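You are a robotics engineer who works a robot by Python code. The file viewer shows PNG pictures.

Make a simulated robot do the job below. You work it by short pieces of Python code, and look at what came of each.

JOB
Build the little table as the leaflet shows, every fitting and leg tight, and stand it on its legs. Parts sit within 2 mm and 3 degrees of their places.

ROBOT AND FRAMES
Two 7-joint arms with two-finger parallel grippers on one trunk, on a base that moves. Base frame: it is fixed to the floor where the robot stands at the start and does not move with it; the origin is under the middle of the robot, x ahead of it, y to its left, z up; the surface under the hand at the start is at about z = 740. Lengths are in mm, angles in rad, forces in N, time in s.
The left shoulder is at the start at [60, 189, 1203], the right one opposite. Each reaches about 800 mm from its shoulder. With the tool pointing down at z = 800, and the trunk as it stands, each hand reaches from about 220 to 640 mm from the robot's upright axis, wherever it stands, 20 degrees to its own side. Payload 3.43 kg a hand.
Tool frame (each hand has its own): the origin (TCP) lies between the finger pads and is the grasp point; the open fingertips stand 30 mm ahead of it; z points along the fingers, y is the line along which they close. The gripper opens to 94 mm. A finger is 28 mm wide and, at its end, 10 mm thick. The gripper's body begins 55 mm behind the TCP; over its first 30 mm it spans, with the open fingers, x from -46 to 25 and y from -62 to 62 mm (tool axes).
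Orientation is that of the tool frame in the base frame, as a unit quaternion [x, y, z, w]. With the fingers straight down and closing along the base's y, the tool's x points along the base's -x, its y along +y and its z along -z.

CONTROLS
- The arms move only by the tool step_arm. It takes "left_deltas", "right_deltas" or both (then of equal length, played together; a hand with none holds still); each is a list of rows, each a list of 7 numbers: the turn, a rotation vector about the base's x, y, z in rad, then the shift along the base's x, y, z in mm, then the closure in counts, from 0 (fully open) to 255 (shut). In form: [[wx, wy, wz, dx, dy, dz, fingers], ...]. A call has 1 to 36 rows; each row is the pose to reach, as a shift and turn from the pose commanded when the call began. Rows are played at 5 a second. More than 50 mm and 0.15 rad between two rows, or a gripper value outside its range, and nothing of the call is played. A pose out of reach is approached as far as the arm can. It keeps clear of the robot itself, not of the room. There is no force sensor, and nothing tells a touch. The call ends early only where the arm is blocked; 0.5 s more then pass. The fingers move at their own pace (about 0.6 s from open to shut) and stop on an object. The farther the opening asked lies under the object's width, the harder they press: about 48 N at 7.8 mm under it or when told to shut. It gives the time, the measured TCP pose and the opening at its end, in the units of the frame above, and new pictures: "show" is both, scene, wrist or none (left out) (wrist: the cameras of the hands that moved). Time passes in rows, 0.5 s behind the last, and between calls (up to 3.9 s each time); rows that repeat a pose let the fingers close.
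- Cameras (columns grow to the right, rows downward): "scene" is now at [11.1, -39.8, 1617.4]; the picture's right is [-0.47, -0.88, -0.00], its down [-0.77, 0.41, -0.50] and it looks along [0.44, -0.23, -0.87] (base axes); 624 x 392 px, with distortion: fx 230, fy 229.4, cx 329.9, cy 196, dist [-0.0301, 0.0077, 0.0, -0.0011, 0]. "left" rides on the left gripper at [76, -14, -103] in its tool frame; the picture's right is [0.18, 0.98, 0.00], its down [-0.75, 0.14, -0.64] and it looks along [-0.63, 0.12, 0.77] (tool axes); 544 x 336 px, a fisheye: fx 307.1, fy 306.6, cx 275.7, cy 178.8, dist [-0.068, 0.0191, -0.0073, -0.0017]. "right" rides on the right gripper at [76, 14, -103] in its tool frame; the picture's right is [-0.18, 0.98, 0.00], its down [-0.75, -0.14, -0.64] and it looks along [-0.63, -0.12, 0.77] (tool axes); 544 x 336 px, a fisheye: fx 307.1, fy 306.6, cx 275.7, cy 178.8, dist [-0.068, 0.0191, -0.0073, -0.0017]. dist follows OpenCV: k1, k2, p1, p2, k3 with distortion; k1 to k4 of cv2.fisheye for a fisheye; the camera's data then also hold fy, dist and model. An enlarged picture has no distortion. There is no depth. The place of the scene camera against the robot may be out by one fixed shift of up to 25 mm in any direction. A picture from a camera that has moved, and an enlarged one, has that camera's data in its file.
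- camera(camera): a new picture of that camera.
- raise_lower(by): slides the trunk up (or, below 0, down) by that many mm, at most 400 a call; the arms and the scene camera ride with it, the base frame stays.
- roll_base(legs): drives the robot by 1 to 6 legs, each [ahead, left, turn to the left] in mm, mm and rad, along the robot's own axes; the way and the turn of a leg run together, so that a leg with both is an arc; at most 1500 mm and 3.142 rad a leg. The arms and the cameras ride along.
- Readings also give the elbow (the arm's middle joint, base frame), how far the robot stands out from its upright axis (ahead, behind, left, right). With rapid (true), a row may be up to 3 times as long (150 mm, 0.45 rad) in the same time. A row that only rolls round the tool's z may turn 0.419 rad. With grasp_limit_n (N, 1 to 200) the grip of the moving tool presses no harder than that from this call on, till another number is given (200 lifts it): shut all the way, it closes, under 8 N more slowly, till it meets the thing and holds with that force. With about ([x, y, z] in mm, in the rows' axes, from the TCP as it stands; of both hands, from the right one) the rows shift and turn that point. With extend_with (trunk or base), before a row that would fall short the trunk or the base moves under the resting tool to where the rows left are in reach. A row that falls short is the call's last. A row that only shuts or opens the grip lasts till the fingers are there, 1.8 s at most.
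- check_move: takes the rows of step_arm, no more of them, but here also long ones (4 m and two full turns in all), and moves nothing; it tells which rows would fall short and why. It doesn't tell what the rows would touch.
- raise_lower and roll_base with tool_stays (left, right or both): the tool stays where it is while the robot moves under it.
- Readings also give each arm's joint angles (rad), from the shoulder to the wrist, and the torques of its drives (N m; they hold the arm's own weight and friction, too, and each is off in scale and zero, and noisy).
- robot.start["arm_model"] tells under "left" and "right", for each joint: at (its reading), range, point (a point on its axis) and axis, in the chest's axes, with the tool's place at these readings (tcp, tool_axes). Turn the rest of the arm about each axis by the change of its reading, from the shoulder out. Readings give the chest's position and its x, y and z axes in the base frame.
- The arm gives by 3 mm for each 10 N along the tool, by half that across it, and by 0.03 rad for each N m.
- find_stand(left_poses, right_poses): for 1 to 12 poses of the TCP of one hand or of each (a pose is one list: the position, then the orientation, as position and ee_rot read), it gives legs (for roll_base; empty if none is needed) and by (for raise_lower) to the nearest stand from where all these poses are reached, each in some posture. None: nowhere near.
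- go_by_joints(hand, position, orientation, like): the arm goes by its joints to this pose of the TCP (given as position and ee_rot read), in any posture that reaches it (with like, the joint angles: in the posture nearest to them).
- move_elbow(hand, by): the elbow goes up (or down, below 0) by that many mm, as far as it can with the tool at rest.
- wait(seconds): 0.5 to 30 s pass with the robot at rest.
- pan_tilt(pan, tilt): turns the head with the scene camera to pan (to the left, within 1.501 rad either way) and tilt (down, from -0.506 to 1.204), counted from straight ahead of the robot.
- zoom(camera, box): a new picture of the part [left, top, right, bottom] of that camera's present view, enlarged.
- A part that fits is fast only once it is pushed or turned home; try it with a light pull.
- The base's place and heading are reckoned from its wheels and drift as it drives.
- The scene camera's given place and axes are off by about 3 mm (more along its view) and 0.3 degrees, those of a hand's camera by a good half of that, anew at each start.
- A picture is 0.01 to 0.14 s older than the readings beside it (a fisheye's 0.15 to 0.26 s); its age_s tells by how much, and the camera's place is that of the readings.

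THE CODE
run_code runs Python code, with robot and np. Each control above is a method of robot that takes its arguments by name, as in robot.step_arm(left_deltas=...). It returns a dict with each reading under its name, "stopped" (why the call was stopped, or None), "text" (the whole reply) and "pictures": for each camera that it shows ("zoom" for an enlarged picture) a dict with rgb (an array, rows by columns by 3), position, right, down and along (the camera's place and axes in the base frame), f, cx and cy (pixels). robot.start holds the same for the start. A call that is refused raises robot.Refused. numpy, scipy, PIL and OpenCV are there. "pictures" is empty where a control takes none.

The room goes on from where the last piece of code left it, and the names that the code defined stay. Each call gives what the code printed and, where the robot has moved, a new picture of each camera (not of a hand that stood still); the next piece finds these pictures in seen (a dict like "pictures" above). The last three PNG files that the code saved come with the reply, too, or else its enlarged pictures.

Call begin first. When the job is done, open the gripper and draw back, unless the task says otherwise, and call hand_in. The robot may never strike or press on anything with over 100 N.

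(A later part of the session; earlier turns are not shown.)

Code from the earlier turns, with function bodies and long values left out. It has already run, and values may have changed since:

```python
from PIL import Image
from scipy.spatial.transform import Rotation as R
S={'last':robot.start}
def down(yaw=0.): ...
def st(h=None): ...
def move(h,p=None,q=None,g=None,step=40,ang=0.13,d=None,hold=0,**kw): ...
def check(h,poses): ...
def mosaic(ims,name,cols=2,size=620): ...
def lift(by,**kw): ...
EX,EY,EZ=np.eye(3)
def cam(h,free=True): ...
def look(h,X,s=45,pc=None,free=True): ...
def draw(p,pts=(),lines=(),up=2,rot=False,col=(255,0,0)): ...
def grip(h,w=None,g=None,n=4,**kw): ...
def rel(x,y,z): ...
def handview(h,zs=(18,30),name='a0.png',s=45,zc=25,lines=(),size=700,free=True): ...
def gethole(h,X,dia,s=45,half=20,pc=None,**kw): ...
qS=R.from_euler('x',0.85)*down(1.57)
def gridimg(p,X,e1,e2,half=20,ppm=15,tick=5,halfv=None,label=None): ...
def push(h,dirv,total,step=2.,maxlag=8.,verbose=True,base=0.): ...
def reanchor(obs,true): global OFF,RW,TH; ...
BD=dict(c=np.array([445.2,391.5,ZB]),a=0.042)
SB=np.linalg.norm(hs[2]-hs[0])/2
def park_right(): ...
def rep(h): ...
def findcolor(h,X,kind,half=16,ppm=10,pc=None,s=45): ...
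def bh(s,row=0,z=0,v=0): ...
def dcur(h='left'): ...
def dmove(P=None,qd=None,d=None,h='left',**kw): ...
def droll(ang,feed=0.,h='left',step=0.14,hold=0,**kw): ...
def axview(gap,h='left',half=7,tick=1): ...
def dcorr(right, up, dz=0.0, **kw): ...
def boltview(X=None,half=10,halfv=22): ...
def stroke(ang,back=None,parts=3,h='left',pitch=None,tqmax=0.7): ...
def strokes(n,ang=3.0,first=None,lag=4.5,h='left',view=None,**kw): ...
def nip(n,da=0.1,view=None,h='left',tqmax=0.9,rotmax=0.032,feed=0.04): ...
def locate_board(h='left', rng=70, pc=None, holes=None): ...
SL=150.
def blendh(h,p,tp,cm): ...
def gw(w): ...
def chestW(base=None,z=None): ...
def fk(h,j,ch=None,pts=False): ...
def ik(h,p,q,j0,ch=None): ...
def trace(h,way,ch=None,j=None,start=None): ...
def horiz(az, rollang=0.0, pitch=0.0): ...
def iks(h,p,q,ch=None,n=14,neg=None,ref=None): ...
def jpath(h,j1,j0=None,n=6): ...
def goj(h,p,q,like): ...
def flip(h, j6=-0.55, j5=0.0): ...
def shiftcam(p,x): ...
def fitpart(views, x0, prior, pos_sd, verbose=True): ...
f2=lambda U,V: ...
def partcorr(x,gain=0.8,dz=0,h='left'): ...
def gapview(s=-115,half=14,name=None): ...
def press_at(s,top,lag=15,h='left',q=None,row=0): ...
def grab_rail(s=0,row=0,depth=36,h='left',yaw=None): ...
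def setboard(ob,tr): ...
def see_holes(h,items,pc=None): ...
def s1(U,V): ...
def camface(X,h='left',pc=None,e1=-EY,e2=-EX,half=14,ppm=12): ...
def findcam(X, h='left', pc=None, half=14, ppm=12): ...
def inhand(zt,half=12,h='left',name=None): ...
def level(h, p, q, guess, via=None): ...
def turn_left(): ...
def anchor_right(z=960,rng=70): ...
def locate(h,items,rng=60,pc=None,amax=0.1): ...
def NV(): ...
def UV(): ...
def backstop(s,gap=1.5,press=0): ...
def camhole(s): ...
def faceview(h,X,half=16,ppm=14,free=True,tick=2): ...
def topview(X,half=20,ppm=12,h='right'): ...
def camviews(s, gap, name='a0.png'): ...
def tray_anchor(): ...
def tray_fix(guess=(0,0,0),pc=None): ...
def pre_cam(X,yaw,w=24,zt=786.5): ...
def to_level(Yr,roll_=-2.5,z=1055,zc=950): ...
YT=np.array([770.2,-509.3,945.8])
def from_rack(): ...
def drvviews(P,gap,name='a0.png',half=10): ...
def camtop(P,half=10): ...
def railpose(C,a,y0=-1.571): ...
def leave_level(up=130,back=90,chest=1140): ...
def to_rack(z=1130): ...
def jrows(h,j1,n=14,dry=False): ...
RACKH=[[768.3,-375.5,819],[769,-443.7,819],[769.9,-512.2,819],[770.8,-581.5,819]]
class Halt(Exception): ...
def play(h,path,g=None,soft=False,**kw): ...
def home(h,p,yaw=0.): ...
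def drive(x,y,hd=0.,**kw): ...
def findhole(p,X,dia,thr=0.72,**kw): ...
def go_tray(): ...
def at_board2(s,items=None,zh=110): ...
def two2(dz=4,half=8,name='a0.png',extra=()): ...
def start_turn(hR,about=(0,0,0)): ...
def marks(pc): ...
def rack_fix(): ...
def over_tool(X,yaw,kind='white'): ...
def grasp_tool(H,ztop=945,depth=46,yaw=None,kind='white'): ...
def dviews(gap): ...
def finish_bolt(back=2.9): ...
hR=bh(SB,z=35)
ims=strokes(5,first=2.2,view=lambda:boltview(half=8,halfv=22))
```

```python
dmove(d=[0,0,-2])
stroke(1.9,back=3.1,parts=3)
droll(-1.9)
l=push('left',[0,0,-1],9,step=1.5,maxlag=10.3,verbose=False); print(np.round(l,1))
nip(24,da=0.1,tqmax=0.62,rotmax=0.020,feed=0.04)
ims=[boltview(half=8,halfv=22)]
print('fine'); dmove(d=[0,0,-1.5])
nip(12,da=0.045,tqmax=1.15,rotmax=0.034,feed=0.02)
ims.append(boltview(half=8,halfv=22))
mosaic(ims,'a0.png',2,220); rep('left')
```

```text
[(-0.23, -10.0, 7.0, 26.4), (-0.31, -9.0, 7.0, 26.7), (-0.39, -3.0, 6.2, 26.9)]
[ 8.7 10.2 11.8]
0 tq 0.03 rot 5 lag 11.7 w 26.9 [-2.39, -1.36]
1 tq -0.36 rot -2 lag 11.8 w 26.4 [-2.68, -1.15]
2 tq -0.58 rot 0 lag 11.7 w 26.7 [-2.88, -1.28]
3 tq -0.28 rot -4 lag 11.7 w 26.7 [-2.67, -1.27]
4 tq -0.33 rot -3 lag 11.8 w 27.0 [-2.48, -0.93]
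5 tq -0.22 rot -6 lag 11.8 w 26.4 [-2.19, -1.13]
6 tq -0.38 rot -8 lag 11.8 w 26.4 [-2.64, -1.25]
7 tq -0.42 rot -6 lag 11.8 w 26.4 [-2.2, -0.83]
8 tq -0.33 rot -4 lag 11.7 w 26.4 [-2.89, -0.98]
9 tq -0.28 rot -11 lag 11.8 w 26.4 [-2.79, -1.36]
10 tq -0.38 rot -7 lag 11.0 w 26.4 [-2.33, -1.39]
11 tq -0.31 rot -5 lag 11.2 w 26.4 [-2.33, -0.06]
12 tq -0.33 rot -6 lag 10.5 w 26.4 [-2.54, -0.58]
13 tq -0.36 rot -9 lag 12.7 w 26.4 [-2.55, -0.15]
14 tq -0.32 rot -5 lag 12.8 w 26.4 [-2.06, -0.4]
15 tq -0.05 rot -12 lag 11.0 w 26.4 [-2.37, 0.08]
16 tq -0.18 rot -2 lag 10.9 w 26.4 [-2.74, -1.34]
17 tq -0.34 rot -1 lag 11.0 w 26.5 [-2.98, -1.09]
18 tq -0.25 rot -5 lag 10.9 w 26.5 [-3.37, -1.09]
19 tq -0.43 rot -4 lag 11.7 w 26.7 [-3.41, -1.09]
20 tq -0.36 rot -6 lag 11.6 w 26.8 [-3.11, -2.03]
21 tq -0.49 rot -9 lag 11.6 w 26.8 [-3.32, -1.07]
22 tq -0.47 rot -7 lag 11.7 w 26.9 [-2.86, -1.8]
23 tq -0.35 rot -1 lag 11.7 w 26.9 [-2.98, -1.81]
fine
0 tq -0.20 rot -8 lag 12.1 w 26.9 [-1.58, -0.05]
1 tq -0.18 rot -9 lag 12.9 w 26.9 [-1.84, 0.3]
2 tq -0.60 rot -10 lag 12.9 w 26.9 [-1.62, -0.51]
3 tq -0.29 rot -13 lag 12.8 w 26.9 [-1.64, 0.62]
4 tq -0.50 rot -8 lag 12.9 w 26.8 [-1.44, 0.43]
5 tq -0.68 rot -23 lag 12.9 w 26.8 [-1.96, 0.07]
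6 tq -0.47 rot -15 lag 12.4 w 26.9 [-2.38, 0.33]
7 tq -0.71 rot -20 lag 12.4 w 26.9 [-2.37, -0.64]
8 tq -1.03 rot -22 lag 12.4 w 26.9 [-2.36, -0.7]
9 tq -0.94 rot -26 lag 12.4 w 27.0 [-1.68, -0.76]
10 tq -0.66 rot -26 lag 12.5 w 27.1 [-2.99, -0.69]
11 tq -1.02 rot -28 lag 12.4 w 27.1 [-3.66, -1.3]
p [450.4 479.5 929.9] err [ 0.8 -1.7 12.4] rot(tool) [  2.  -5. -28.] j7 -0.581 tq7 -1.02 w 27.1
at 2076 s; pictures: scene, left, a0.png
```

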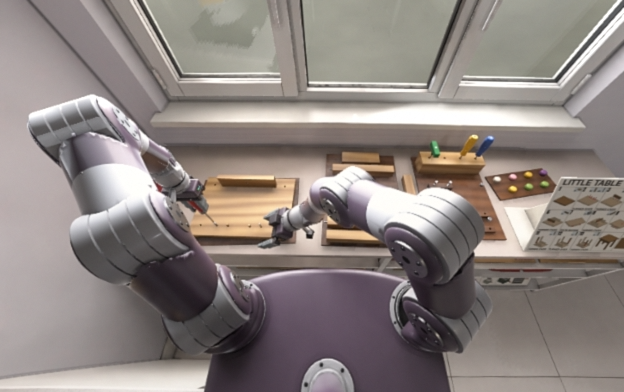

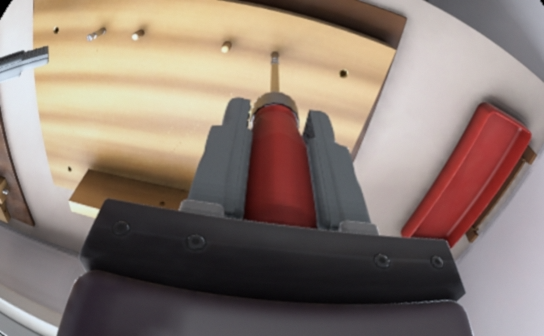

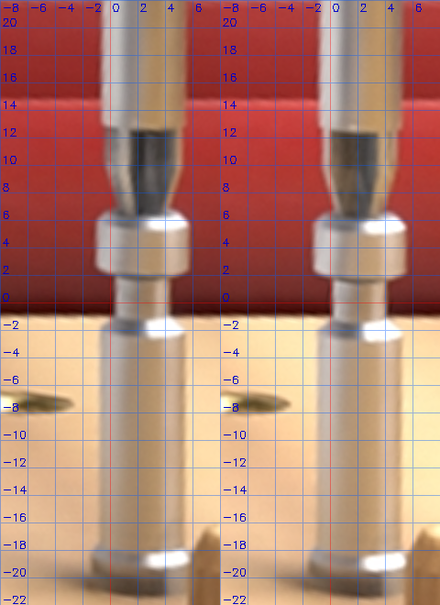

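```python
nip(3,da=0.04,tqmax=1.25,rotmax=0.035,feed=0.0)
a=boltview(half=8,halfv=22); Image.fromarray(a).resize((160,440)).save('a1.png')
droll(-0.1); dmove(d=[0,0,17],step=4); dmove(d=[0,0,70],step=15)
move('left',rel(400,200,1040),down(0)); park_right(); move('right',rel(200,-420,1000),down(-0.8))
lift(1240-S['last']['chest position'][2])
to_rack(1130)
move('left',[690,-450,1105],down(1.571),hold=2)
pc=cam('left'); print(marks(pc))
Image.fromarray(gridimg(pc,[770,-475,819],-EY,-EX,190,3,20,halfv=90)).save('a0.png')
```

```text
0 tq 0.03 rot -27 lag 12.6 w 27.2 [-2.95, -0.91]
1 tq -1.42 rot -27 lag 12.4 w 27.1 [-1.69, -0.4]
{'g': [array([ 767.53, -356.68,  885.6 ])]}
at 2110 s; pictures: scene, right, left, a1.png, a0.png
```

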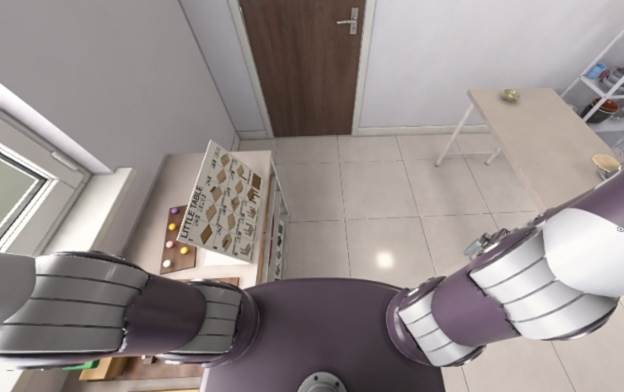

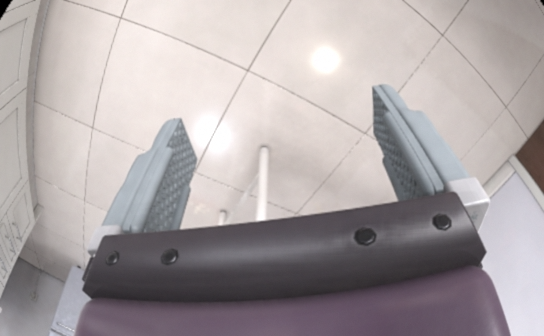

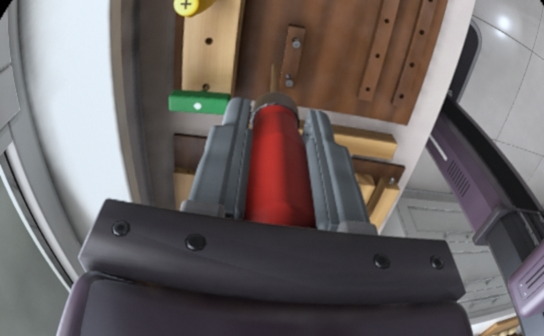

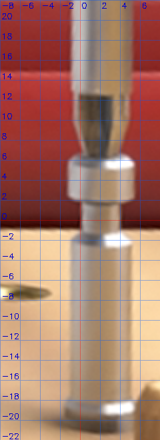

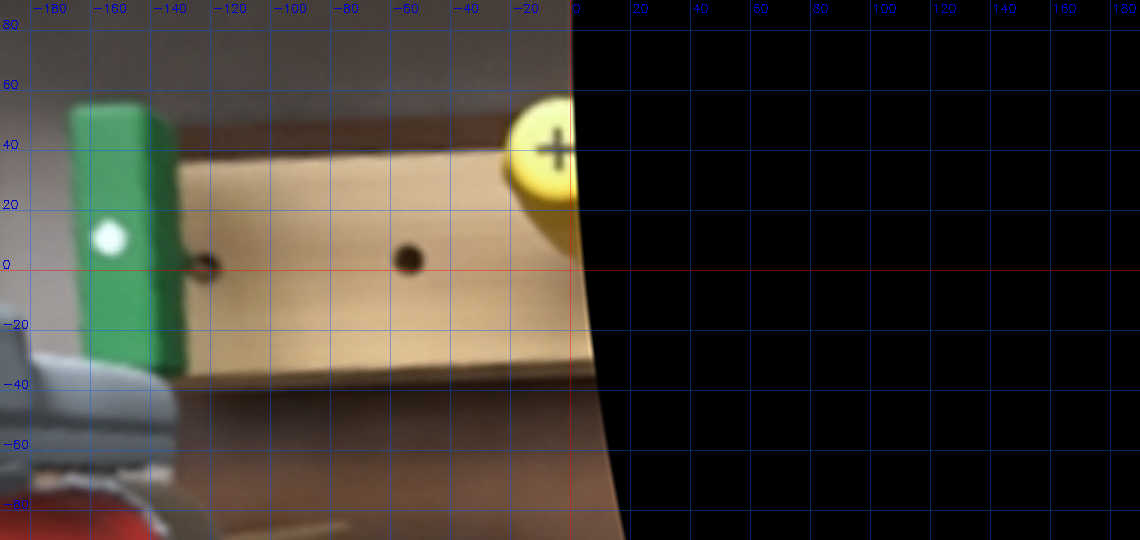

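```python
reanchor([[770.7,-353.3],[773.3,-421]],[RACKH[0][:2],RACKH[1][:2]])
H=np.array(RACKH[1],float)
dmove([705,H[1],900],down(1.571)); dmove(H+[0,0,50]); dmove(H+[0,0,14],step=12,hold=2)
Image.fromarray(axview(14,half=12,tick=2)).save('a0.png')
```

```text
reanchor: angle -0.0281 shift [ -3.4 -22.5] res 0.23 base [ 100.27 -382.46   -1.6 ]
at 2113 s; pictures: scene, left, a0.png
```

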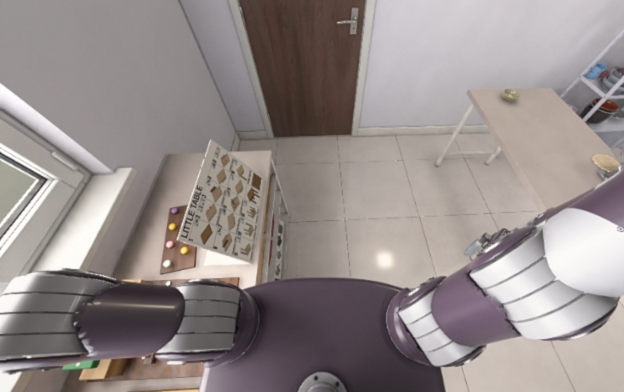

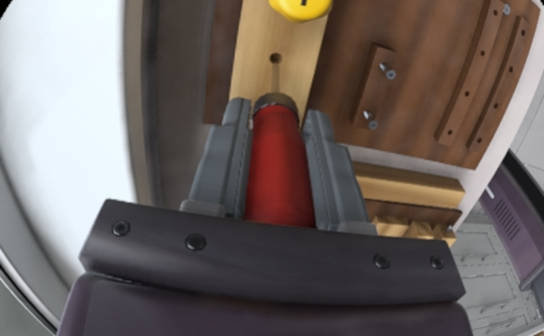

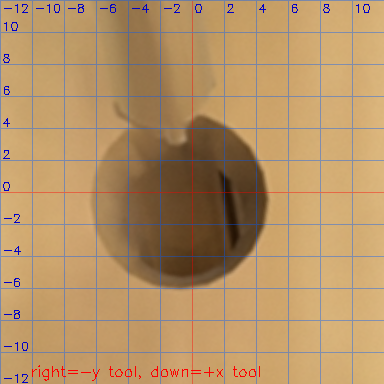

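```python
def stow_down(tipz=754):
    l=push('left',[0,0,-1],30,step=5,maxlag=3.2,verbose=False); print(np.round(l,1))
    if l[-1]>3.2: raise Halt('no entry')
    dmove([*dcur()[0][:2],tipz+9],step=8)
    l=push('left',[0,0,-1],16,step=2,maxlag=2.2,verbose=False); print(np.round(l,1),dcur()[0])
    if l[-1]<2.2: raise Halt('no bottom')
    move('left',d=[0,0,2]); grip('left',48,n=5); move('left',d=[0,0,105],step=15)
dcorr(-0.5,0.1)
stow_down()
move('left',[750,-443,1060],down(1.0),g=0); move('left',[750,-443,1065],down(0),hold=2)
pc=cam('left')
print('red',findcolor('left',np.array([769,-443.7,945.]),'white',pc=pc),'yellow',findcolor('left',YT,'cross',pc=pc))
Image.fromarray(pc['rgb']).save('a0.png')
from_rack(); lift(1140-S['last']['chest position'][2])
```

```text
[-1.2 -1.2  0.2  0.1  0.2 -0.4]
[-0.5 -0.  -0.8 -1.2  0.2  2.1  4.1] [ 768.5 -443.6  749. ]
red (array([ 768.83, -440.29,  945.  ]), np.float64(0.004490190822120709)) yellow (array([ 770.22, -512.73,  945.8 ]), np.float64(0.014149872631387086))
at 2145 s; pictures: scene, right, left, a0.png
```

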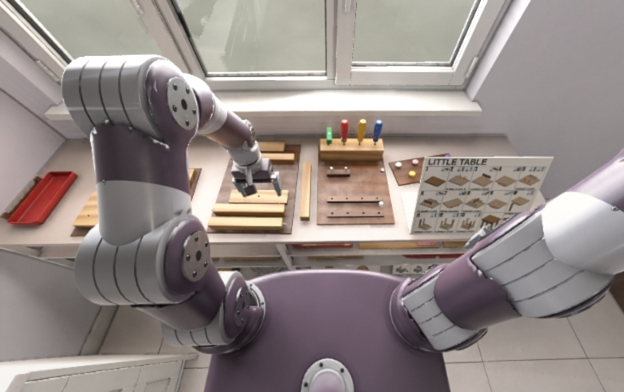

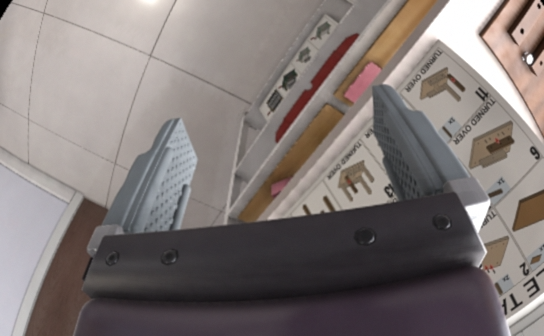

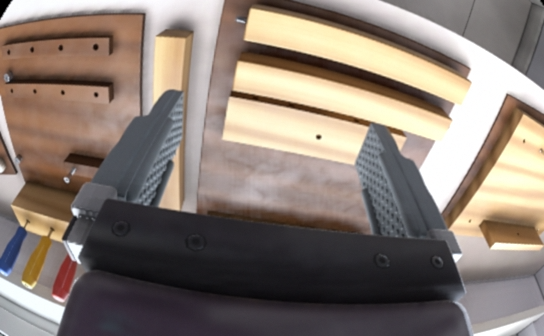

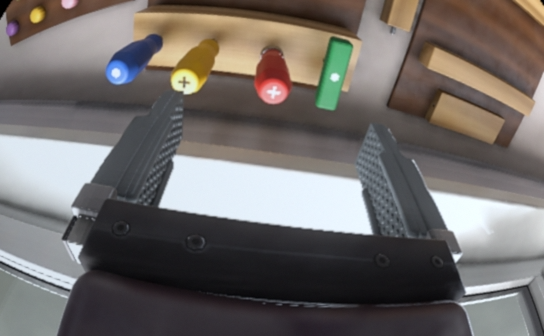

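```python
import linecache
ks=sorted([k for k in linecache.cache if k.startswith('code')],key=lambda k:int(k[4:]))
print(len(ks),ks[:3],ks[-3:])
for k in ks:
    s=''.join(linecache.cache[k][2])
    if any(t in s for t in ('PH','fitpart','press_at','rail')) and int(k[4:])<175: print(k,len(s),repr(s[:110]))
```

```text
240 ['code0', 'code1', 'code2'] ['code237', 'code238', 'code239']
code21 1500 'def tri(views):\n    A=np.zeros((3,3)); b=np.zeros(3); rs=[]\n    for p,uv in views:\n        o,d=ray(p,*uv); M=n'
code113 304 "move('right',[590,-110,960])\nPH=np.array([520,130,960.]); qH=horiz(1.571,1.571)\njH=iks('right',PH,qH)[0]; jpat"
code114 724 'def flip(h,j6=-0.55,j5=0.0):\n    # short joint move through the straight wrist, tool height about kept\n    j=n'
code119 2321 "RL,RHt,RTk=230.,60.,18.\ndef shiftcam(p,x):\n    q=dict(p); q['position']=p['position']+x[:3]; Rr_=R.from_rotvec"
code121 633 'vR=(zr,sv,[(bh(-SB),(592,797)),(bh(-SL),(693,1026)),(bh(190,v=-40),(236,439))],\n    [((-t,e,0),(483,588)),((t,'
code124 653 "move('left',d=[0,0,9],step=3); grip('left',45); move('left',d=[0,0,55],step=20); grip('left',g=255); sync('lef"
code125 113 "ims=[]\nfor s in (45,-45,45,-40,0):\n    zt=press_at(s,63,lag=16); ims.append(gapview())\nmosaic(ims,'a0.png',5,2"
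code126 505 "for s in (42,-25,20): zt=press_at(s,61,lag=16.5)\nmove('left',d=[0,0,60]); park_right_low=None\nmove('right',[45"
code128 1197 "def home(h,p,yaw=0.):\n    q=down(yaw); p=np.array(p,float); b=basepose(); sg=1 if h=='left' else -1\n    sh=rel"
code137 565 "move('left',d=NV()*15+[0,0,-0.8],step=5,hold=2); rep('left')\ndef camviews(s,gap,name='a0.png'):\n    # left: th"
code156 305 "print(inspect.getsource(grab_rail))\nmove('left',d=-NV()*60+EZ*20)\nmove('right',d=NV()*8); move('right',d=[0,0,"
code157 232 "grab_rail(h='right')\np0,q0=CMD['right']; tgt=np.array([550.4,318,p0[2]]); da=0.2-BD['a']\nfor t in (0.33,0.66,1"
at 2145 s; pictures: none, as the robot has not moved
```

```python
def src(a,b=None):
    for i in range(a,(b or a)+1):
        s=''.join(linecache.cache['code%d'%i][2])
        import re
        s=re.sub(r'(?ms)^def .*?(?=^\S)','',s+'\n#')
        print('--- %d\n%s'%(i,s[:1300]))
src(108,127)
```

```text
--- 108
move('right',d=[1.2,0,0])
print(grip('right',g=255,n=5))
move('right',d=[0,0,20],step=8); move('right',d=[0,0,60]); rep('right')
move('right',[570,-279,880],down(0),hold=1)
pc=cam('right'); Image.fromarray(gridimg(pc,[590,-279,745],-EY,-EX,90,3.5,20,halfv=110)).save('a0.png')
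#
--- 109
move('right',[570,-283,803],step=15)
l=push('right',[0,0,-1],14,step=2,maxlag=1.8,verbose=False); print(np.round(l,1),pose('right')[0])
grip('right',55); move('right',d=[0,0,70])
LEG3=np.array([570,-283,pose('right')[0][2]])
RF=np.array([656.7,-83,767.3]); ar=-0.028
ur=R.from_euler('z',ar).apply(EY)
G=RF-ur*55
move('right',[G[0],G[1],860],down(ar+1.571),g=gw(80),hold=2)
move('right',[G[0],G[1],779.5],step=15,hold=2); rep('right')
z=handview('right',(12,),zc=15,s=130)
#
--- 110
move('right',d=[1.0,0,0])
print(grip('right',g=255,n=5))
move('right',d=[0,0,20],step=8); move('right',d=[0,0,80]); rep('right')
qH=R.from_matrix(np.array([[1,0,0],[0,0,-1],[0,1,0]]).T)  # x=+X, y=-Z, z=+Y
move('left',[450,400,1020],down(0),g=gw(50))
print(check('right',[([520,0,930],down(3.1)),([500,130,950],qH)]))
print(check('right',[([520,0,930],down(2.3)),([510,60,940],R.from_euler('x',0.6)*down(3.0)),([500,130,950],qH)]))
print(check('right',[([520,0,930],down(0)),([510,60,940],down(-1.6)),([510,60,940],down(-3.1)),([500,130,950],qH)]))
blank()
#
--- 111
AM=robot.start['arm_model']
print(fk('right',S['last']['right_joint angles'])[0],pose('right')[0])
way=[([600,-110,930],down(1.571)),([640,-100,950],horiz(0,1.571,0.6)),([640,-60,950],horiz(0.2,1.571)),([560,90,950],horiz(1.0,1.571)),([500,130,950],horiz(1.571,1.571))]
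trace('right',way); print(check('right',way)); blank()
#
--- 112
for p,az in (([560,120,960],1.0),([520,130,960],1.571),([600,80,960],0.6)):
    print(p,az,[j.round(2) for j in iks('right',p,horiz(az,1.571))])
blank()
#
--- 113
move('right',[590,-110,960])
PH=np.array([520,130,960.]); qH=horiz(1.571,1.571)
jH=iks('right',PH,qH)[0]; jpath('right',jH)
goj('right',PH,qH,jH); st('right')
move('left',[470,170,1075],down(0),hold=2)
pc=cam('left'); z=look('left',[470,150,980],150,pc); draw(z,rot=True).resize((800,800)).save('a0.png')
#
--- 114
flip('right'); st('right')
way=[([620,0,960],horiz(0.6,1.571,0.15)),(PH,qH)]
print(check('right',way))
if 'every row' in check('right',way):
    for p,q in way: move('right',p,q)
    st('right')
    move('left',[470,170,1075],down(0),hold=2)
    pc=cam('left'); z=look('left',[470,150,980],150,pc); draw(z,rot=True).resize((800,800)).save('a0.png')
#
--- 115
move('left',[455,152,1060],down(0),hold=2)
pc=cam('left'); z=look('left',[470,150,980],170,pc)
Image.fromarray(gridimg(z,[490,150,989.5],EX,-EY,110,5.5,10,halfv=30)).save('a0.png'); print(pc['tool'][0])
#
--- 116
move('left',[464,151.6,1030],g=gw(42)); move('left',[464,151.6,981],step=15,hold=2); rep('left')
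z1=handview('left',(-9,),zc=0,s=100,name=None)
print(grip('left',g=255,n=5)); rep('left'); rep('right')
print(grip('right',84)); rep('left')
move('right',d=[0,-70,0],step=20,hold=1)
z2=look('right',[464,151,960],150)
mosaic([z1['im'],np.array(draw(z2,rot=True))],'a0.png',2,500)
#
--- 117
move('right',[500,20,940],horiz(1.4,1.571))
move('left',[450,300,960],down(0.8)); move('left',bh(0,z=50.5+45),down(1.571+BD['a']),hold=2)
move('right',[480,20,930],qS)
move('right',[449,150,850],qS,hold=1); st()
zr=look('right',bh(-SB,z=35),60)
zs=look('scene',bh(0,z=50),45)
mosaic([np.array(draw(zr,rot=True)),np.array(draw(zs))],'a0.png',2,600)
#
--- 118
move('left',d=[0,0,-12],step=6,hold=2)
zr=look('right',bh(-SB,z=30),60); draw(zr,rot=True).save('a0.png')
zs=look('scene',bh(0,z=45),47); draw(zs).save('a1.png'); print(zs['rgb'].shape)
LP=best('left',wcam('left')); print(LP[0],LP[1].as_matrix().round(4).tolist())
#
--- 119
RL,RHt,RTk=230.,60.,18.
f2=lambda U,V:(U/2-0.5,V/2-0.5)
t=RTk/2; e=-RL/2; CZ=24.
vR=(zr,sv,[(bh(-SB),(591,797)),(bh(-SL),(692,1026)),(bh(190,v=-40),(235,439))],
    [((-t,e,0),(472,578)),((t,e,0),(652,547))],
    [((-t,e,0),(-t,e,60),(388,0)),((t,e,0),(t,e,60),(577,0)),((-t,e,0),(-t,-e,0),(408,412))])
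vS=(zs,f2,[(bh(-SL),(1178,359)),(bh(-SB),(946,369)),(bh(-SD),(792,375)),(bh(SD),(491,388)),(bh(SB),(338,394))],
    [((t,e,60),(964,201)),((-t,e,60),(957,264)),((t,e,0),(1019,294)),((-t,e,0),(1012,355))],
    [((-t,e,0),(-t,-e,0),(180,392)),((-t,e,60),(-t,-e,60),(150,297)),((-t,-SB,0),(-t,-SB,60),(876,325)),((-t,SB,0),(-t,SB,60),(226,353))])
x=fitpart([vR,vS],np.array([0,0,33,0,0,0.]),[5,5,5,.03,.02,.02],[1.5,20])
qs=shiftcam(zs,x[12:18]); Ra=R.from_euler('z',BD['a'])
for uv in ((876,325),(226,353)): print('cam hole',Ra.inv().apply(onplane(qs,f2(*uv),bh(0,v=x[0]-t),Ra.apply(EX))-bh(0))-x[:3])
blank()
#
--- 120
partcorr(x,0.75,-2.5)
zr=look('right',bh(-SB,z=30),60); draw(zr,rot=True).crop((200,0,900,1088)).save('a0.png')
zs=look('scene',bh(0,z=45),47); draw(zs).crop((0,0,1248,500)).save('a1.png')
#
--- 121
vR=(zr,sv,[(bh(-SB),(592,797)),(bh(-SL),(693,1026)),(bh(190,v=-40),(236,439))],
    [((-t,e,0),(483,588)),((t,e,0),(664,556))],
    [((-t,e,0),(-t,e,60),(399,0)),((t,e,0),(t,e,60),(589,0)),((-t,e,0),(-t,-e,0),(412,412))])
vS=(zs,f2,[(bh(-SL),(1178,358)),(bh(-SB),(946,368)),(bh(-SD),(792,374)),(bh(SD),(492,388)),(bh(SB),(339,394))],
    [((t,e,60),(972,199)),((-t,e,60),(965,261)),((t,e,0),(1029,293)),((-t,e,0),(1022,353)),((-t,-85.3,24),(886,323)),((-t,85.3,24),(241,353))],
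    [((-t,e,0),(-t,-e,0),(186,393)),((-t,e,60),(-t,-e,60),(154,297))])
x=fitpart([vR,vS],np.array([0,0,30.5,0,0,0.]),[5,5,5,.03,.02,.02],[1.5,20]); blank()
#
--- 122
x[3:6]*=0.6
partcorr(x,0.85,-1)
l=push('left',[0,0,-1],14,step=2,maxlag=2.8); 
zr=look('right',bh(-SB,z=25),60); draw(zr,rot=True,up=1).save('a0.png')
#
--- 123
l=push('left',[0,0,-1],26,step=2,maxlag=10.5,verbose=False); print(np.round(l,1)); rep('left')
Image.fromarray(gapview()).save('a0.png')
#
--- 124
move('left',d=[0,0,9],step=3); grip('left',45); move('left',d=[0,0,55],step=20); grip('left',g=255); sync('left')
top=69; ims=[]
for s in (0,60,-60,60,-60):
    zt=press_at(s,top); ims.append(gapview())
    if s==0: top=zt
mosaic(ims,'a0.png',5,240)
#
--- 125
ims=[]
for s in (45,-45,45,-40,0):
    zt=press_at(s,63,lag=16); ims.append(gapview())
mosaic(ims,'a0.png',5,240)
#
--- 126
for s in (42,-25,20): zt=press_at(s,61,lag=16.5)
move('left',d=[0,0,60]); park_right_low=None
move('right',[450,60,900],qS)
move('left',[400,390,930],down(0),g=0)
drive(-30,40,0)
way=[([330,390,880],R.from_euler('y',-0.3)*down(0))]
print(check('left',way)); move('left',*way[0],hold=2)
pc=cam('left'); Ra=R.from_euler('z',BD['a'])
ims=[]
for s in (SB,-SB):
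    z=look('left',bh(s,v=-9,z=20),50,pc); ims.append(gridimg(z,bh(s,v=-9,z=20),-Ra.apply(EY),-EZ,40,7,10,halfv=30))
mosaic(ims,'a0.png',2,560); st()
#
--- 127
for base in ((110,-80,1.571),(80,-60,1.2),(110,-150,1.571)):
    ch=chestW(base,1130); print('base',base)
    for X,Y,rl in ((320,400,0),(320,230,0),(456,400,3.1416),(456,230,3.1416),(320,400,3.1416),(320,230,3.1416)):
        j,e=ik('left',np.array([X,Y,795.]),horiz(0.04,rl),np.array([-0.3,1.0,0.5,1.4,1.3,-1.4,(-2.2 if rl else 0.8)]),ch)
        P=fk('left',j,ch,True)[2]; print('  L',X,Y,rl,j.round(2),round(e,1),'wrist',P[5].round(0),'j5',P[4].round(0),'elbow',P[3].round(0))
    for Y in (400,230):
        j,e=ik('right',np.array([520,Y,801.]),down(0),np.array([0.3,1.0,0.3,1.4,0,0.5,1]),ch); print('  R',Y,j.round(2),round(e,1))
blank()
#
at 2145 s; pictures: none, as the robot has not moved
```

```python
move('left',rel(400,330,1020),down(0))
drive(100,40,0)
move('right',rel(300,-330,980),down(0)); move('right',[520,-90,960],down(0),g=0,hold=2)
pc=cam('right')
Image.fromarray(gridimg(pc,[560,-90,767.4],-EY,-EX,200,2.8,20,halfv=170)).save('a0.png'); st()
```

```text
left p [ 497.8  377.7 1018.5] x [-0.999, -0.033, 0.005] z [-0.005, 0.003, -1.0] grip 93.7 j [0.394, 0.215, 0.44, 1.742, -0.005, 0.747, -0.365]
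right p [519.6 -91.4 958.2] x [-1.0, 0.002, -0.001] z [0.001, -0.004, -1.0] grip 93.9 j [-0.14, 0.522, 0.103, 2.023, -0.007, 0.489, 0.154]
base [103.269, 42.92, 0.008] chest z 1140.7 out [464.0, 258.0, 393.0, 265.0] t 2154.3 stopped None
at 2154 s; pictures: scene, right, left, a0.png
```

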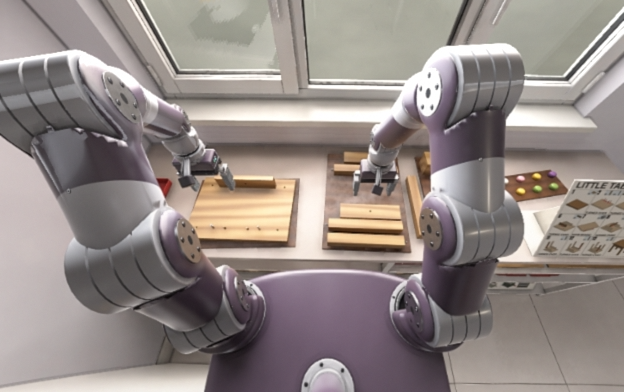

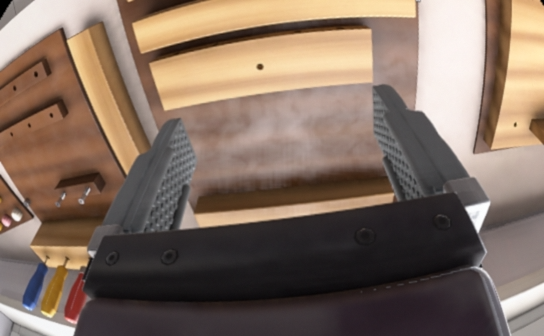

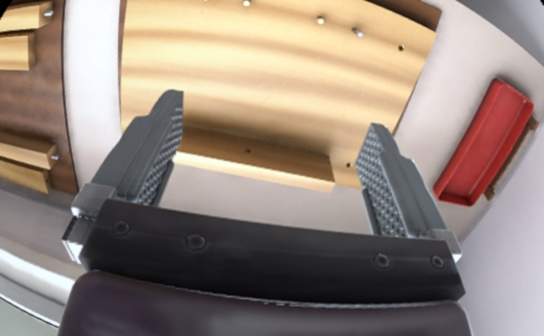

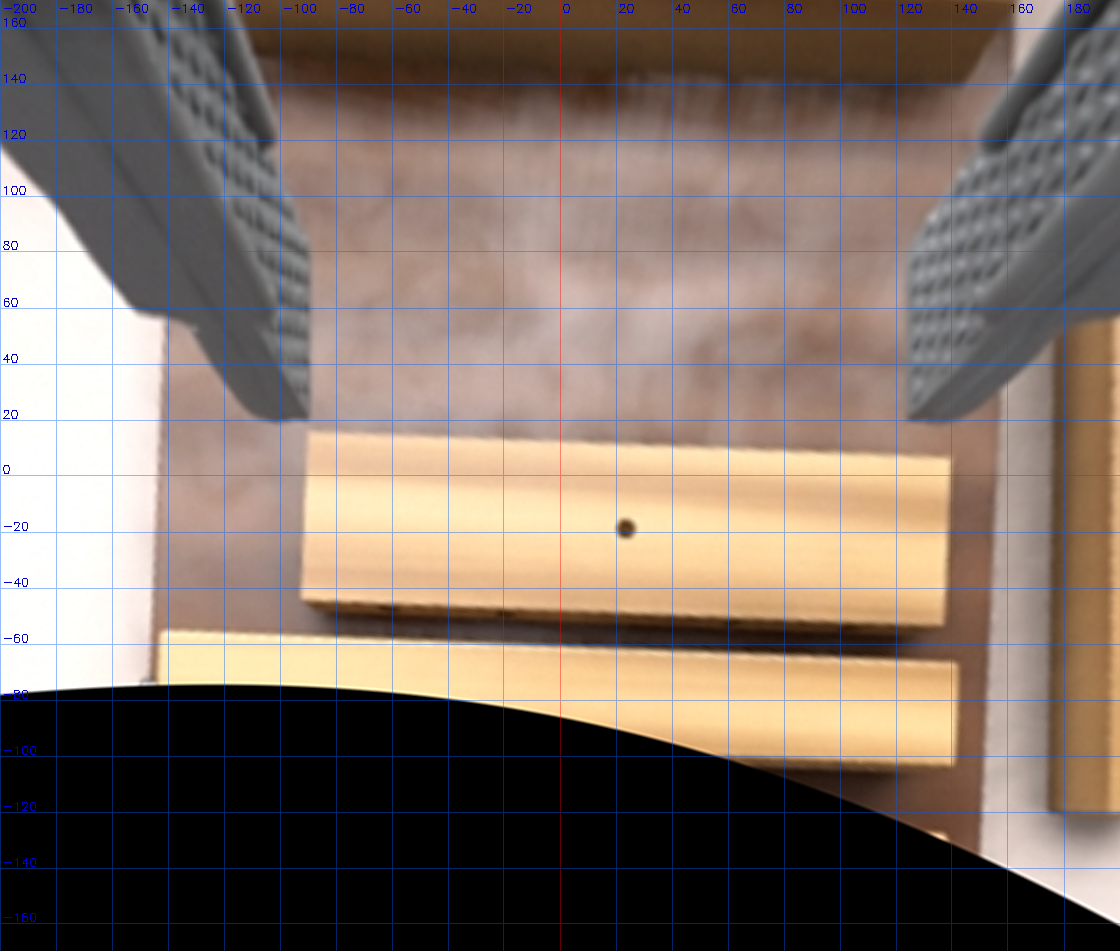

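```python
RF=np.array([541,-113.5,767.4]); ar=-0.041
move('right',RF+[10,0,30+25],down(ar),g=255,hold=1); move('right',RF+[10,0,30+4],step=8,hold=1)
l=push('right',[0,0,-1],12,step=1.5,maxlag=2.6,verbose=False); print(np.round(l,1))
move('right',d=[26,-1,0],step=4); rep('right')
move('right',d=[0,0,20],step=10); move('right',[560,-113,900],down(0),g=0,hold=2)
pc=cam('right')
Image.fromarray(gridimg(pc,[560,-113,767.4],-EY,-EX,140,3.5,10,halfv=70)).save('a0.png')
print(gethole('right',RF+[22,0,0],7,s=70,half=25,tol=0.35)[0])
```

```text
[-0.5 -0.1  1.9  3.4]
p [ 577.  -114.3  798.1] err [0.  0.2 2.7] rot(tool) [ 2. -1. -4.] j7 0.115 tq7 0.01 w 0.0
[ 565.72 -114.67  767.4 ]
at 2162 s; pictures: scene, right, a0.png
```

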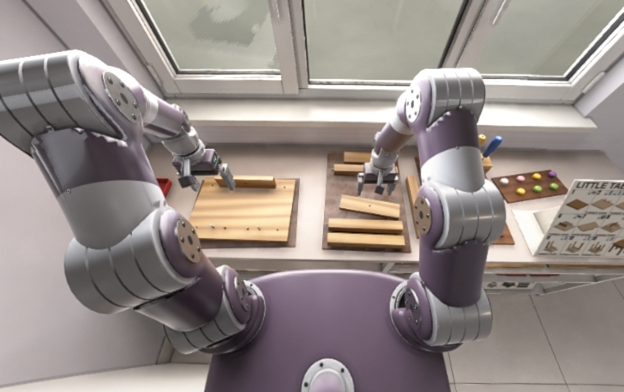

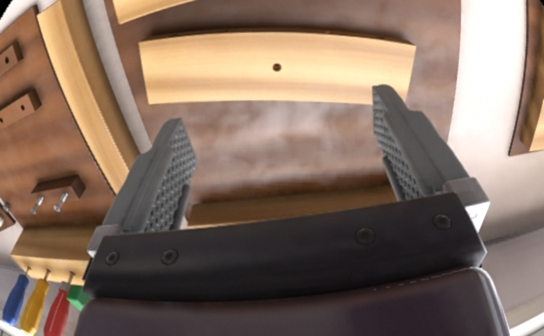

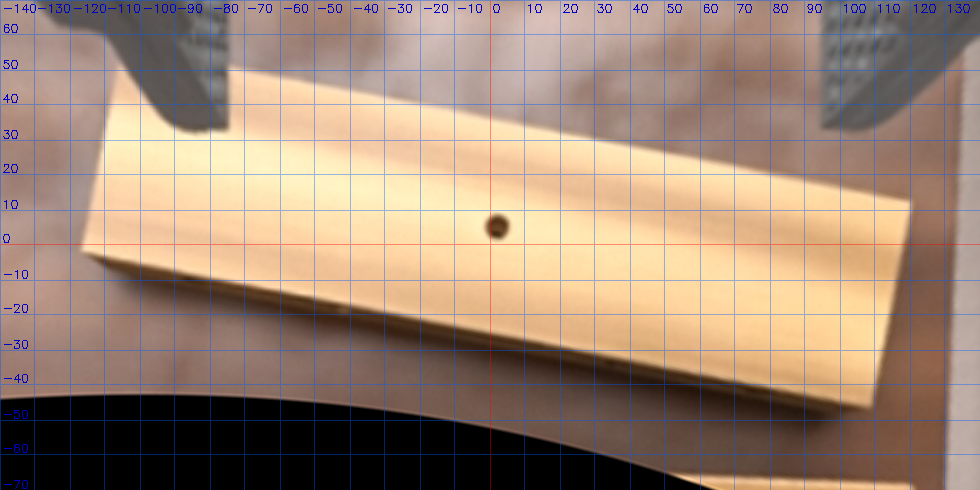

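```python
RF=np.array([565.3,-114.9,767.4]); ar=-0.195
ur=R.from_euler('z',ar).apply(EY); nr=R.from_euler('z',ar).apply(EX)
G=RF-ur*55
move('right',[G[0],G[1],850],down(ar+1.571),g=gw(75),hold=2)
pc=cam('right'); tp,tq=pc['tool']; e=G-tp; e[2]=0; print(e)
a=gridimg(pc,[tp[0],tp[1],767.4],-ur,-nr,70,5,10)
move('right',[G[0],G[1],805]+nr*1.0,step=15,hold=1)
l=push('right',[0,0,-1],25.5,step=6.4,maxlag=2.5,verbose=False); print(np.round(l,1)); rep('right')
z=handview('right',(12,),zc=15,s=130,name=None)
mosaic([a,z['im']],'a0.png',2,500)
```

```text
[0.28 0.59 0.  ]
[-0.7  0.2 -0.5  1.1]
p [ 556.  -170.7  780.6] err [ 0.3 -1.7  1.1] rot(tool) [ 2. -5.  1.] j7 -1.468 tq7 -0.1 w 74.9
at 2169 s; pictures: scene, right, a0.png
```

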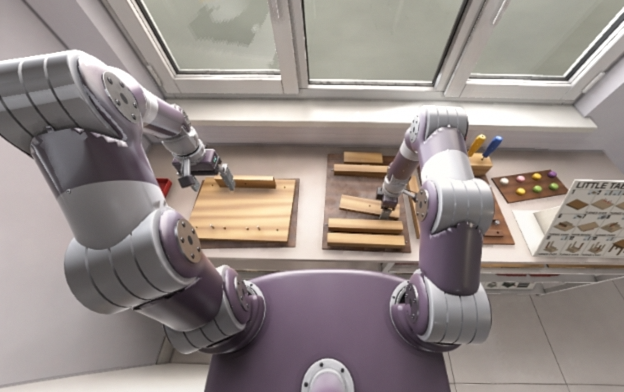

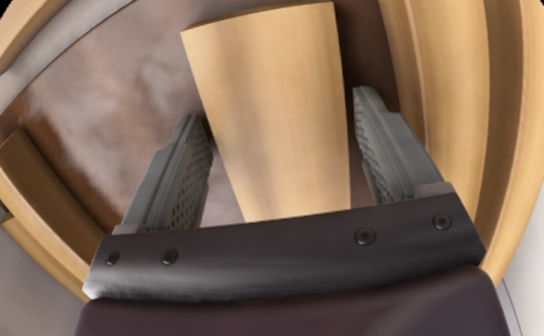

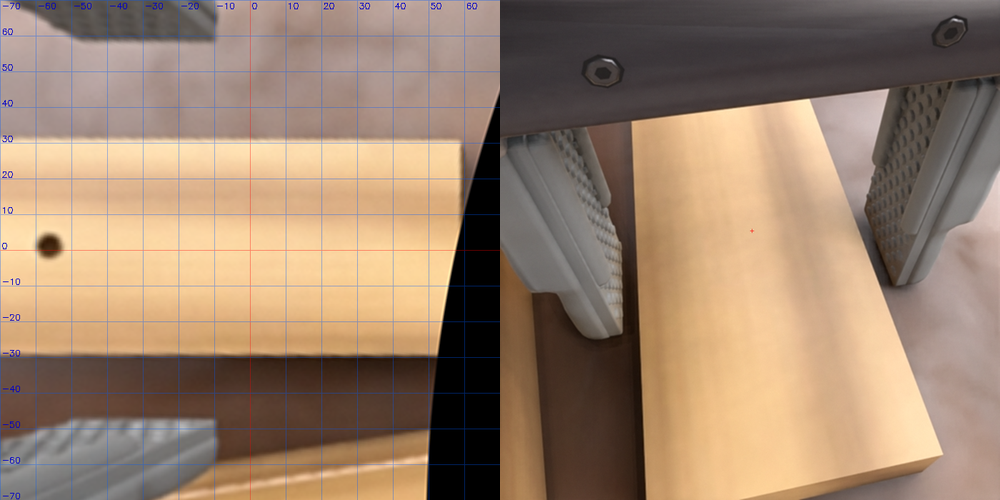

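```python
print(grip('right',g=255,n=5))
move('right',d=[0,0,20],step=8); move('right',d=[0,0,80]); rep('right')
move('left',[450,400,1020],down(0),g=gw(50))
move('right',[590,-110,960],down(1.571))
flip('right'); st('right')
PH=np.array([520,130,960.]); qH=horiz(1.571,1.571)
way=[([620,0,960],horiz(0.6,1.571,0.15)),(PH,qH)]
t_=check('right',way); print(t_)
if 'every row' in t_:
    for p,q in way: move('right',p,q)
    move('left',[455,152,1060],down(0),hold=2)
    pc=cam('left'); z=look('left',[470,150,980],170,pc)
    Image.fromarray(gridimg(z,[490,150,989.5],EX,-EY,150,4,10,halfv=30)).save('a0.png'); print(pc['tool'][0]); st()
```

```text
59.7
p [ 556.6 -170.   878.9] err [ 1.  -0.9 -0.6] rot(tool) [2. 1. 2.] j7 -1.443 tq7 -0.12 w 59.7
flip to [ 657. -105.  960.] [-0.07  0.68  0.45  1.98  0.   -1.19 -1.5 ] 0.0
right p [ 656.3 -106.1  960.7] x [0.057, -0.996, -0.064] z [0.936, 0.075, -0.343] grip 59.7 j [-0.066, 0.644, 0.511, 1.939, -0.009, -1.175, -1.501]
every row is in reach
[ 456.39  151.6  1059.18]
left p [ 457.7  150.8 1058.1] x [-1.0, -0.0, -0.001] z [0.001, -0.002, -1.0] grip 49.7 j [-0.279, -0.028, 0.44, 1.944, -0.002, 0.784, 0.274]
right p [521.7 129.4 959.1] x [1.0, 0.004, 0.002] z [-0.004, 1.0, 0.002] grip 59.7 j [-0.18, 0.937, 0.489, 1.573, -1.389, -1.546, -1.435]
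base [103.269, 42.92, 0.008] chest z 1140.6 out [523.0, 258.0, 270.0, 265.0] t 2183.2 stopped None
at 2183 s; pictures: scene, right, left, a0.png
```

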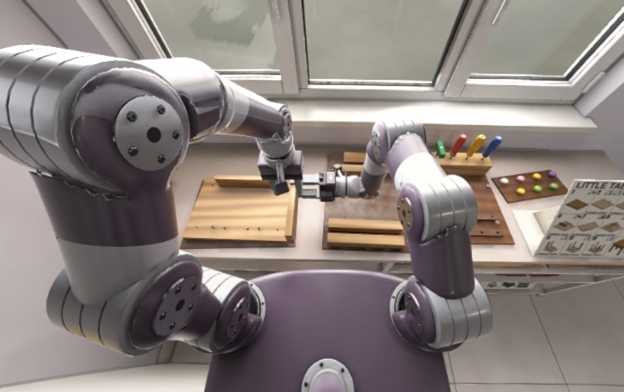

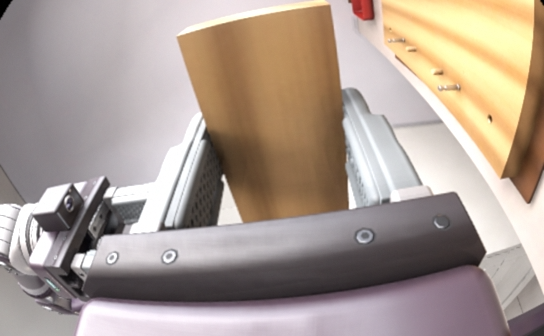

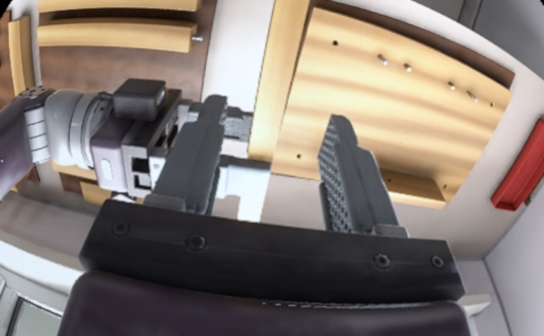

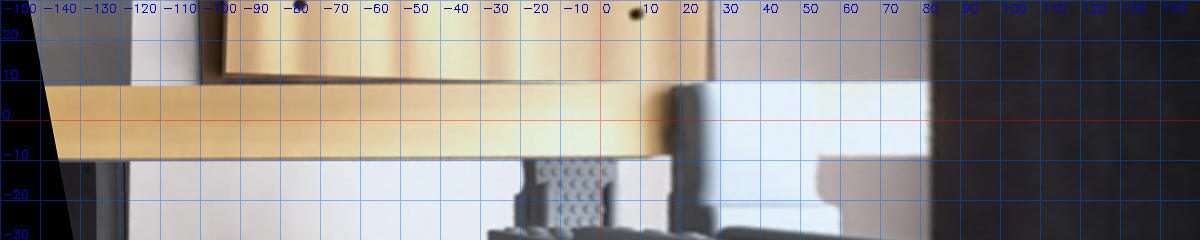

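```python
move('left',[463.5,150.2,1030],g=gw(42)); move('left',[463.5,150.2,981],step=15,hold=2); rep('left')
z1=handview('left',(-9,),zc=0,s=100,name=None)
print(grip('left',g=255,n=5)); rep('left'); rep('right')
if not 20<S['last']['left_grip_width']<24: raise Halt('grip')
print(grip('right',84)); rep('left')
move('right',d=[0,-70,0],step=20,hold=1)
z2=look('right',[464,151,960],150)
mosaic([z1['im'],np.array(draw(z2,rot=True))],'a0.png',2,500)
move('right',[500,20,940],horiz(1.4,1.571))
move('left',[450,300,960],down(0.8)); move('left',bh(0,z=50.5+75),down(1.571+BD['a']),hold=2)
move('right',[480,20,930],qS)
move('right',[449,150,850],qS,hold=2); st()
pr=cam('right'); Image.fromarray(gridimg(pr,bh(-100),-EY,-EX,110,4,10,halfv=60)).save('a1.png')
```

```text
p [466.4 149.2 981.5] err [ 2.9 -1.   0.5] rot(tool) [ 1.  2. -0.] j7 0.274 tq7 0.03 w 41.6
21.8
p [466.4 149.5 981.7] err [ 2.9 -0.7  0.7] rot(tool) [ 3.  3. -2.] j7 0.274 tq7 -0.1 w 21.8
p [519.7 128.9 959.1] err [-0.3 -1.1 -0.9] rot(tool) [ 2. -4. -2.] j7 -1.435 tq7 -0.03 w 59.7
83.6
p [466.4 149.5 981.3] err [ 2.9 -0.7  0.3] rot(tool) [ 3.  3. -2.] j7 0.272 tq7 -0.04 w 21.7
left p [448.2 395.  894.5] x [-0.003, -1.0, -0.002] z [0.004, 0.002, -1.0] grip 21.7 j [0.497, 0.335, 0.681, 1.792, -0.003, 0.33, 1.066]
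right p [450.5 150.4 850.9] x [-0.006, -0.663, -0.749] z [0.005, 0.749, -0.663] grip 83.6 j [-0.445, 0.874, 0.384, 1.887, -1.108, -0.85, -0.007]
base [103.219, 43.006, 0.008] chest z 1141.6 out [410.0, 258.0, 396.0, 275.0] t 2199.5 stopped None
at 2200 s; pictures: scene, right, left, a0.png, a1.png
```

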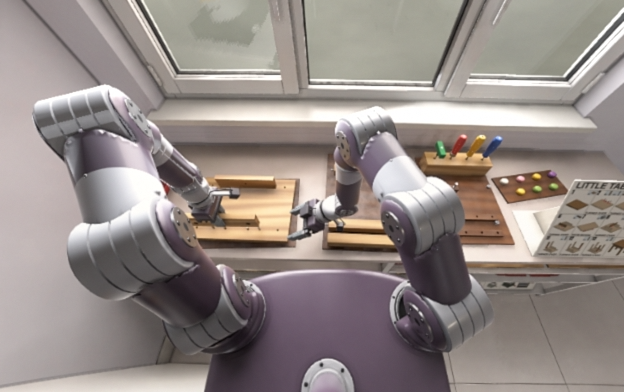

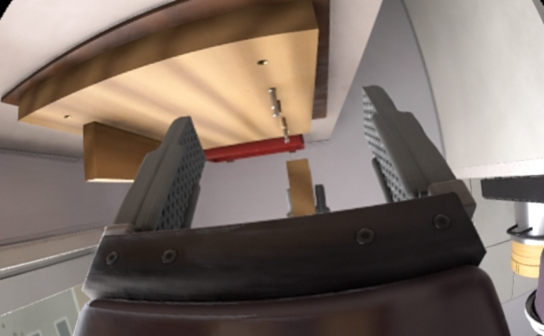

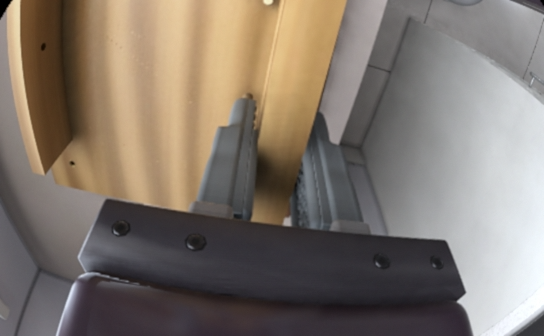

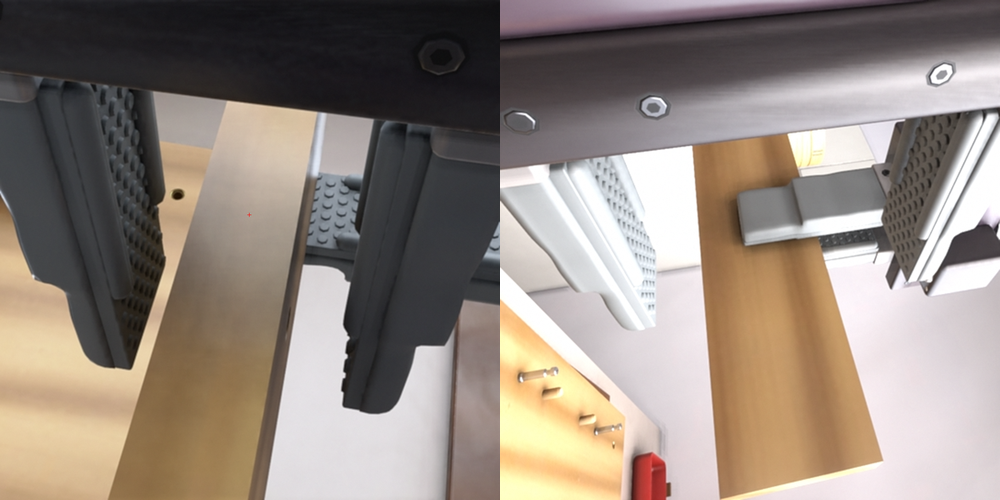

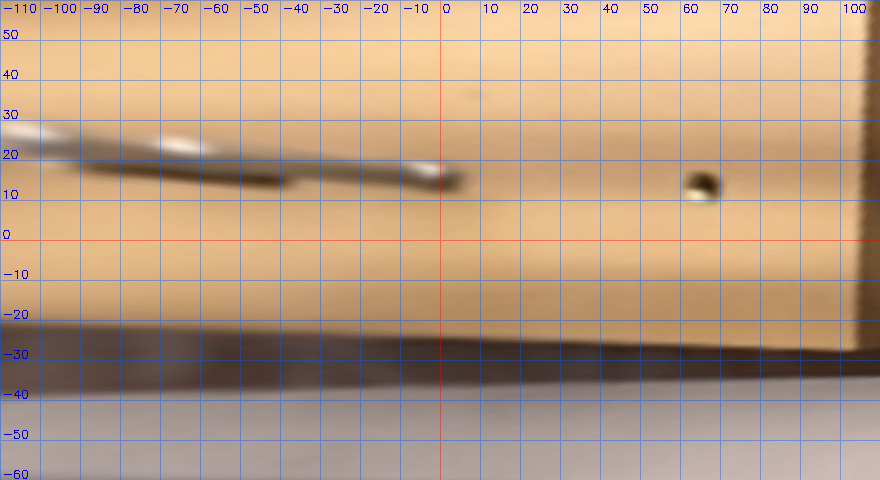

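```python
o1=bh(-100)+[13.5,-65.5,0]; u_=R.from_euler('z',BD['a']-0.03).apply(EY)
reanchor([o1,o1+u_*300],[bh(-SL),bh(SL)])
ob,tr=see_holes('right',[(-SL,0,'leg')]); o2,t2=see_holes('left',[(SL,1,'leg')]); print(np.round(np.array(ob+o2)-np.array(tr+t2),1))
if len(ob+o2)==2: reanchor(ob+o2,tr+t2)
move('left',bh(0,z=50.5+55)+[0,1.5,0],down(1.571+BD['a']),hold=1)
move('right',[449,150,850],qS,hold=1)
move('left',d=[0,0,-21],step=7,hold=2)
zr=look('right',bh(-SB,z=30),60); draw(zr,rot=True).crop((200,0,900,1088)).save('a0.png')
zs=look('scene',bh(0,z=45),47); draw(zs).crop((0,0,1248,700)).save('a1.png'); print(zs['rgb'].shape)
```

```text
reanchor: angle 0.0300 shift [-18.1  15.6] res 0.0 base [95.3  47.87  0.04]
[[-0.8  0.8  0. ]
 [-1.1  5.3  0. ]]
reanchor: angle -0.0075 shift [ 0.9 -3. ] res 1.52 base [93.64 48.17  0.03]
(388, 624, 3)
at 2203 s; pictures: scene, right, left, a0.png, a1.png
```

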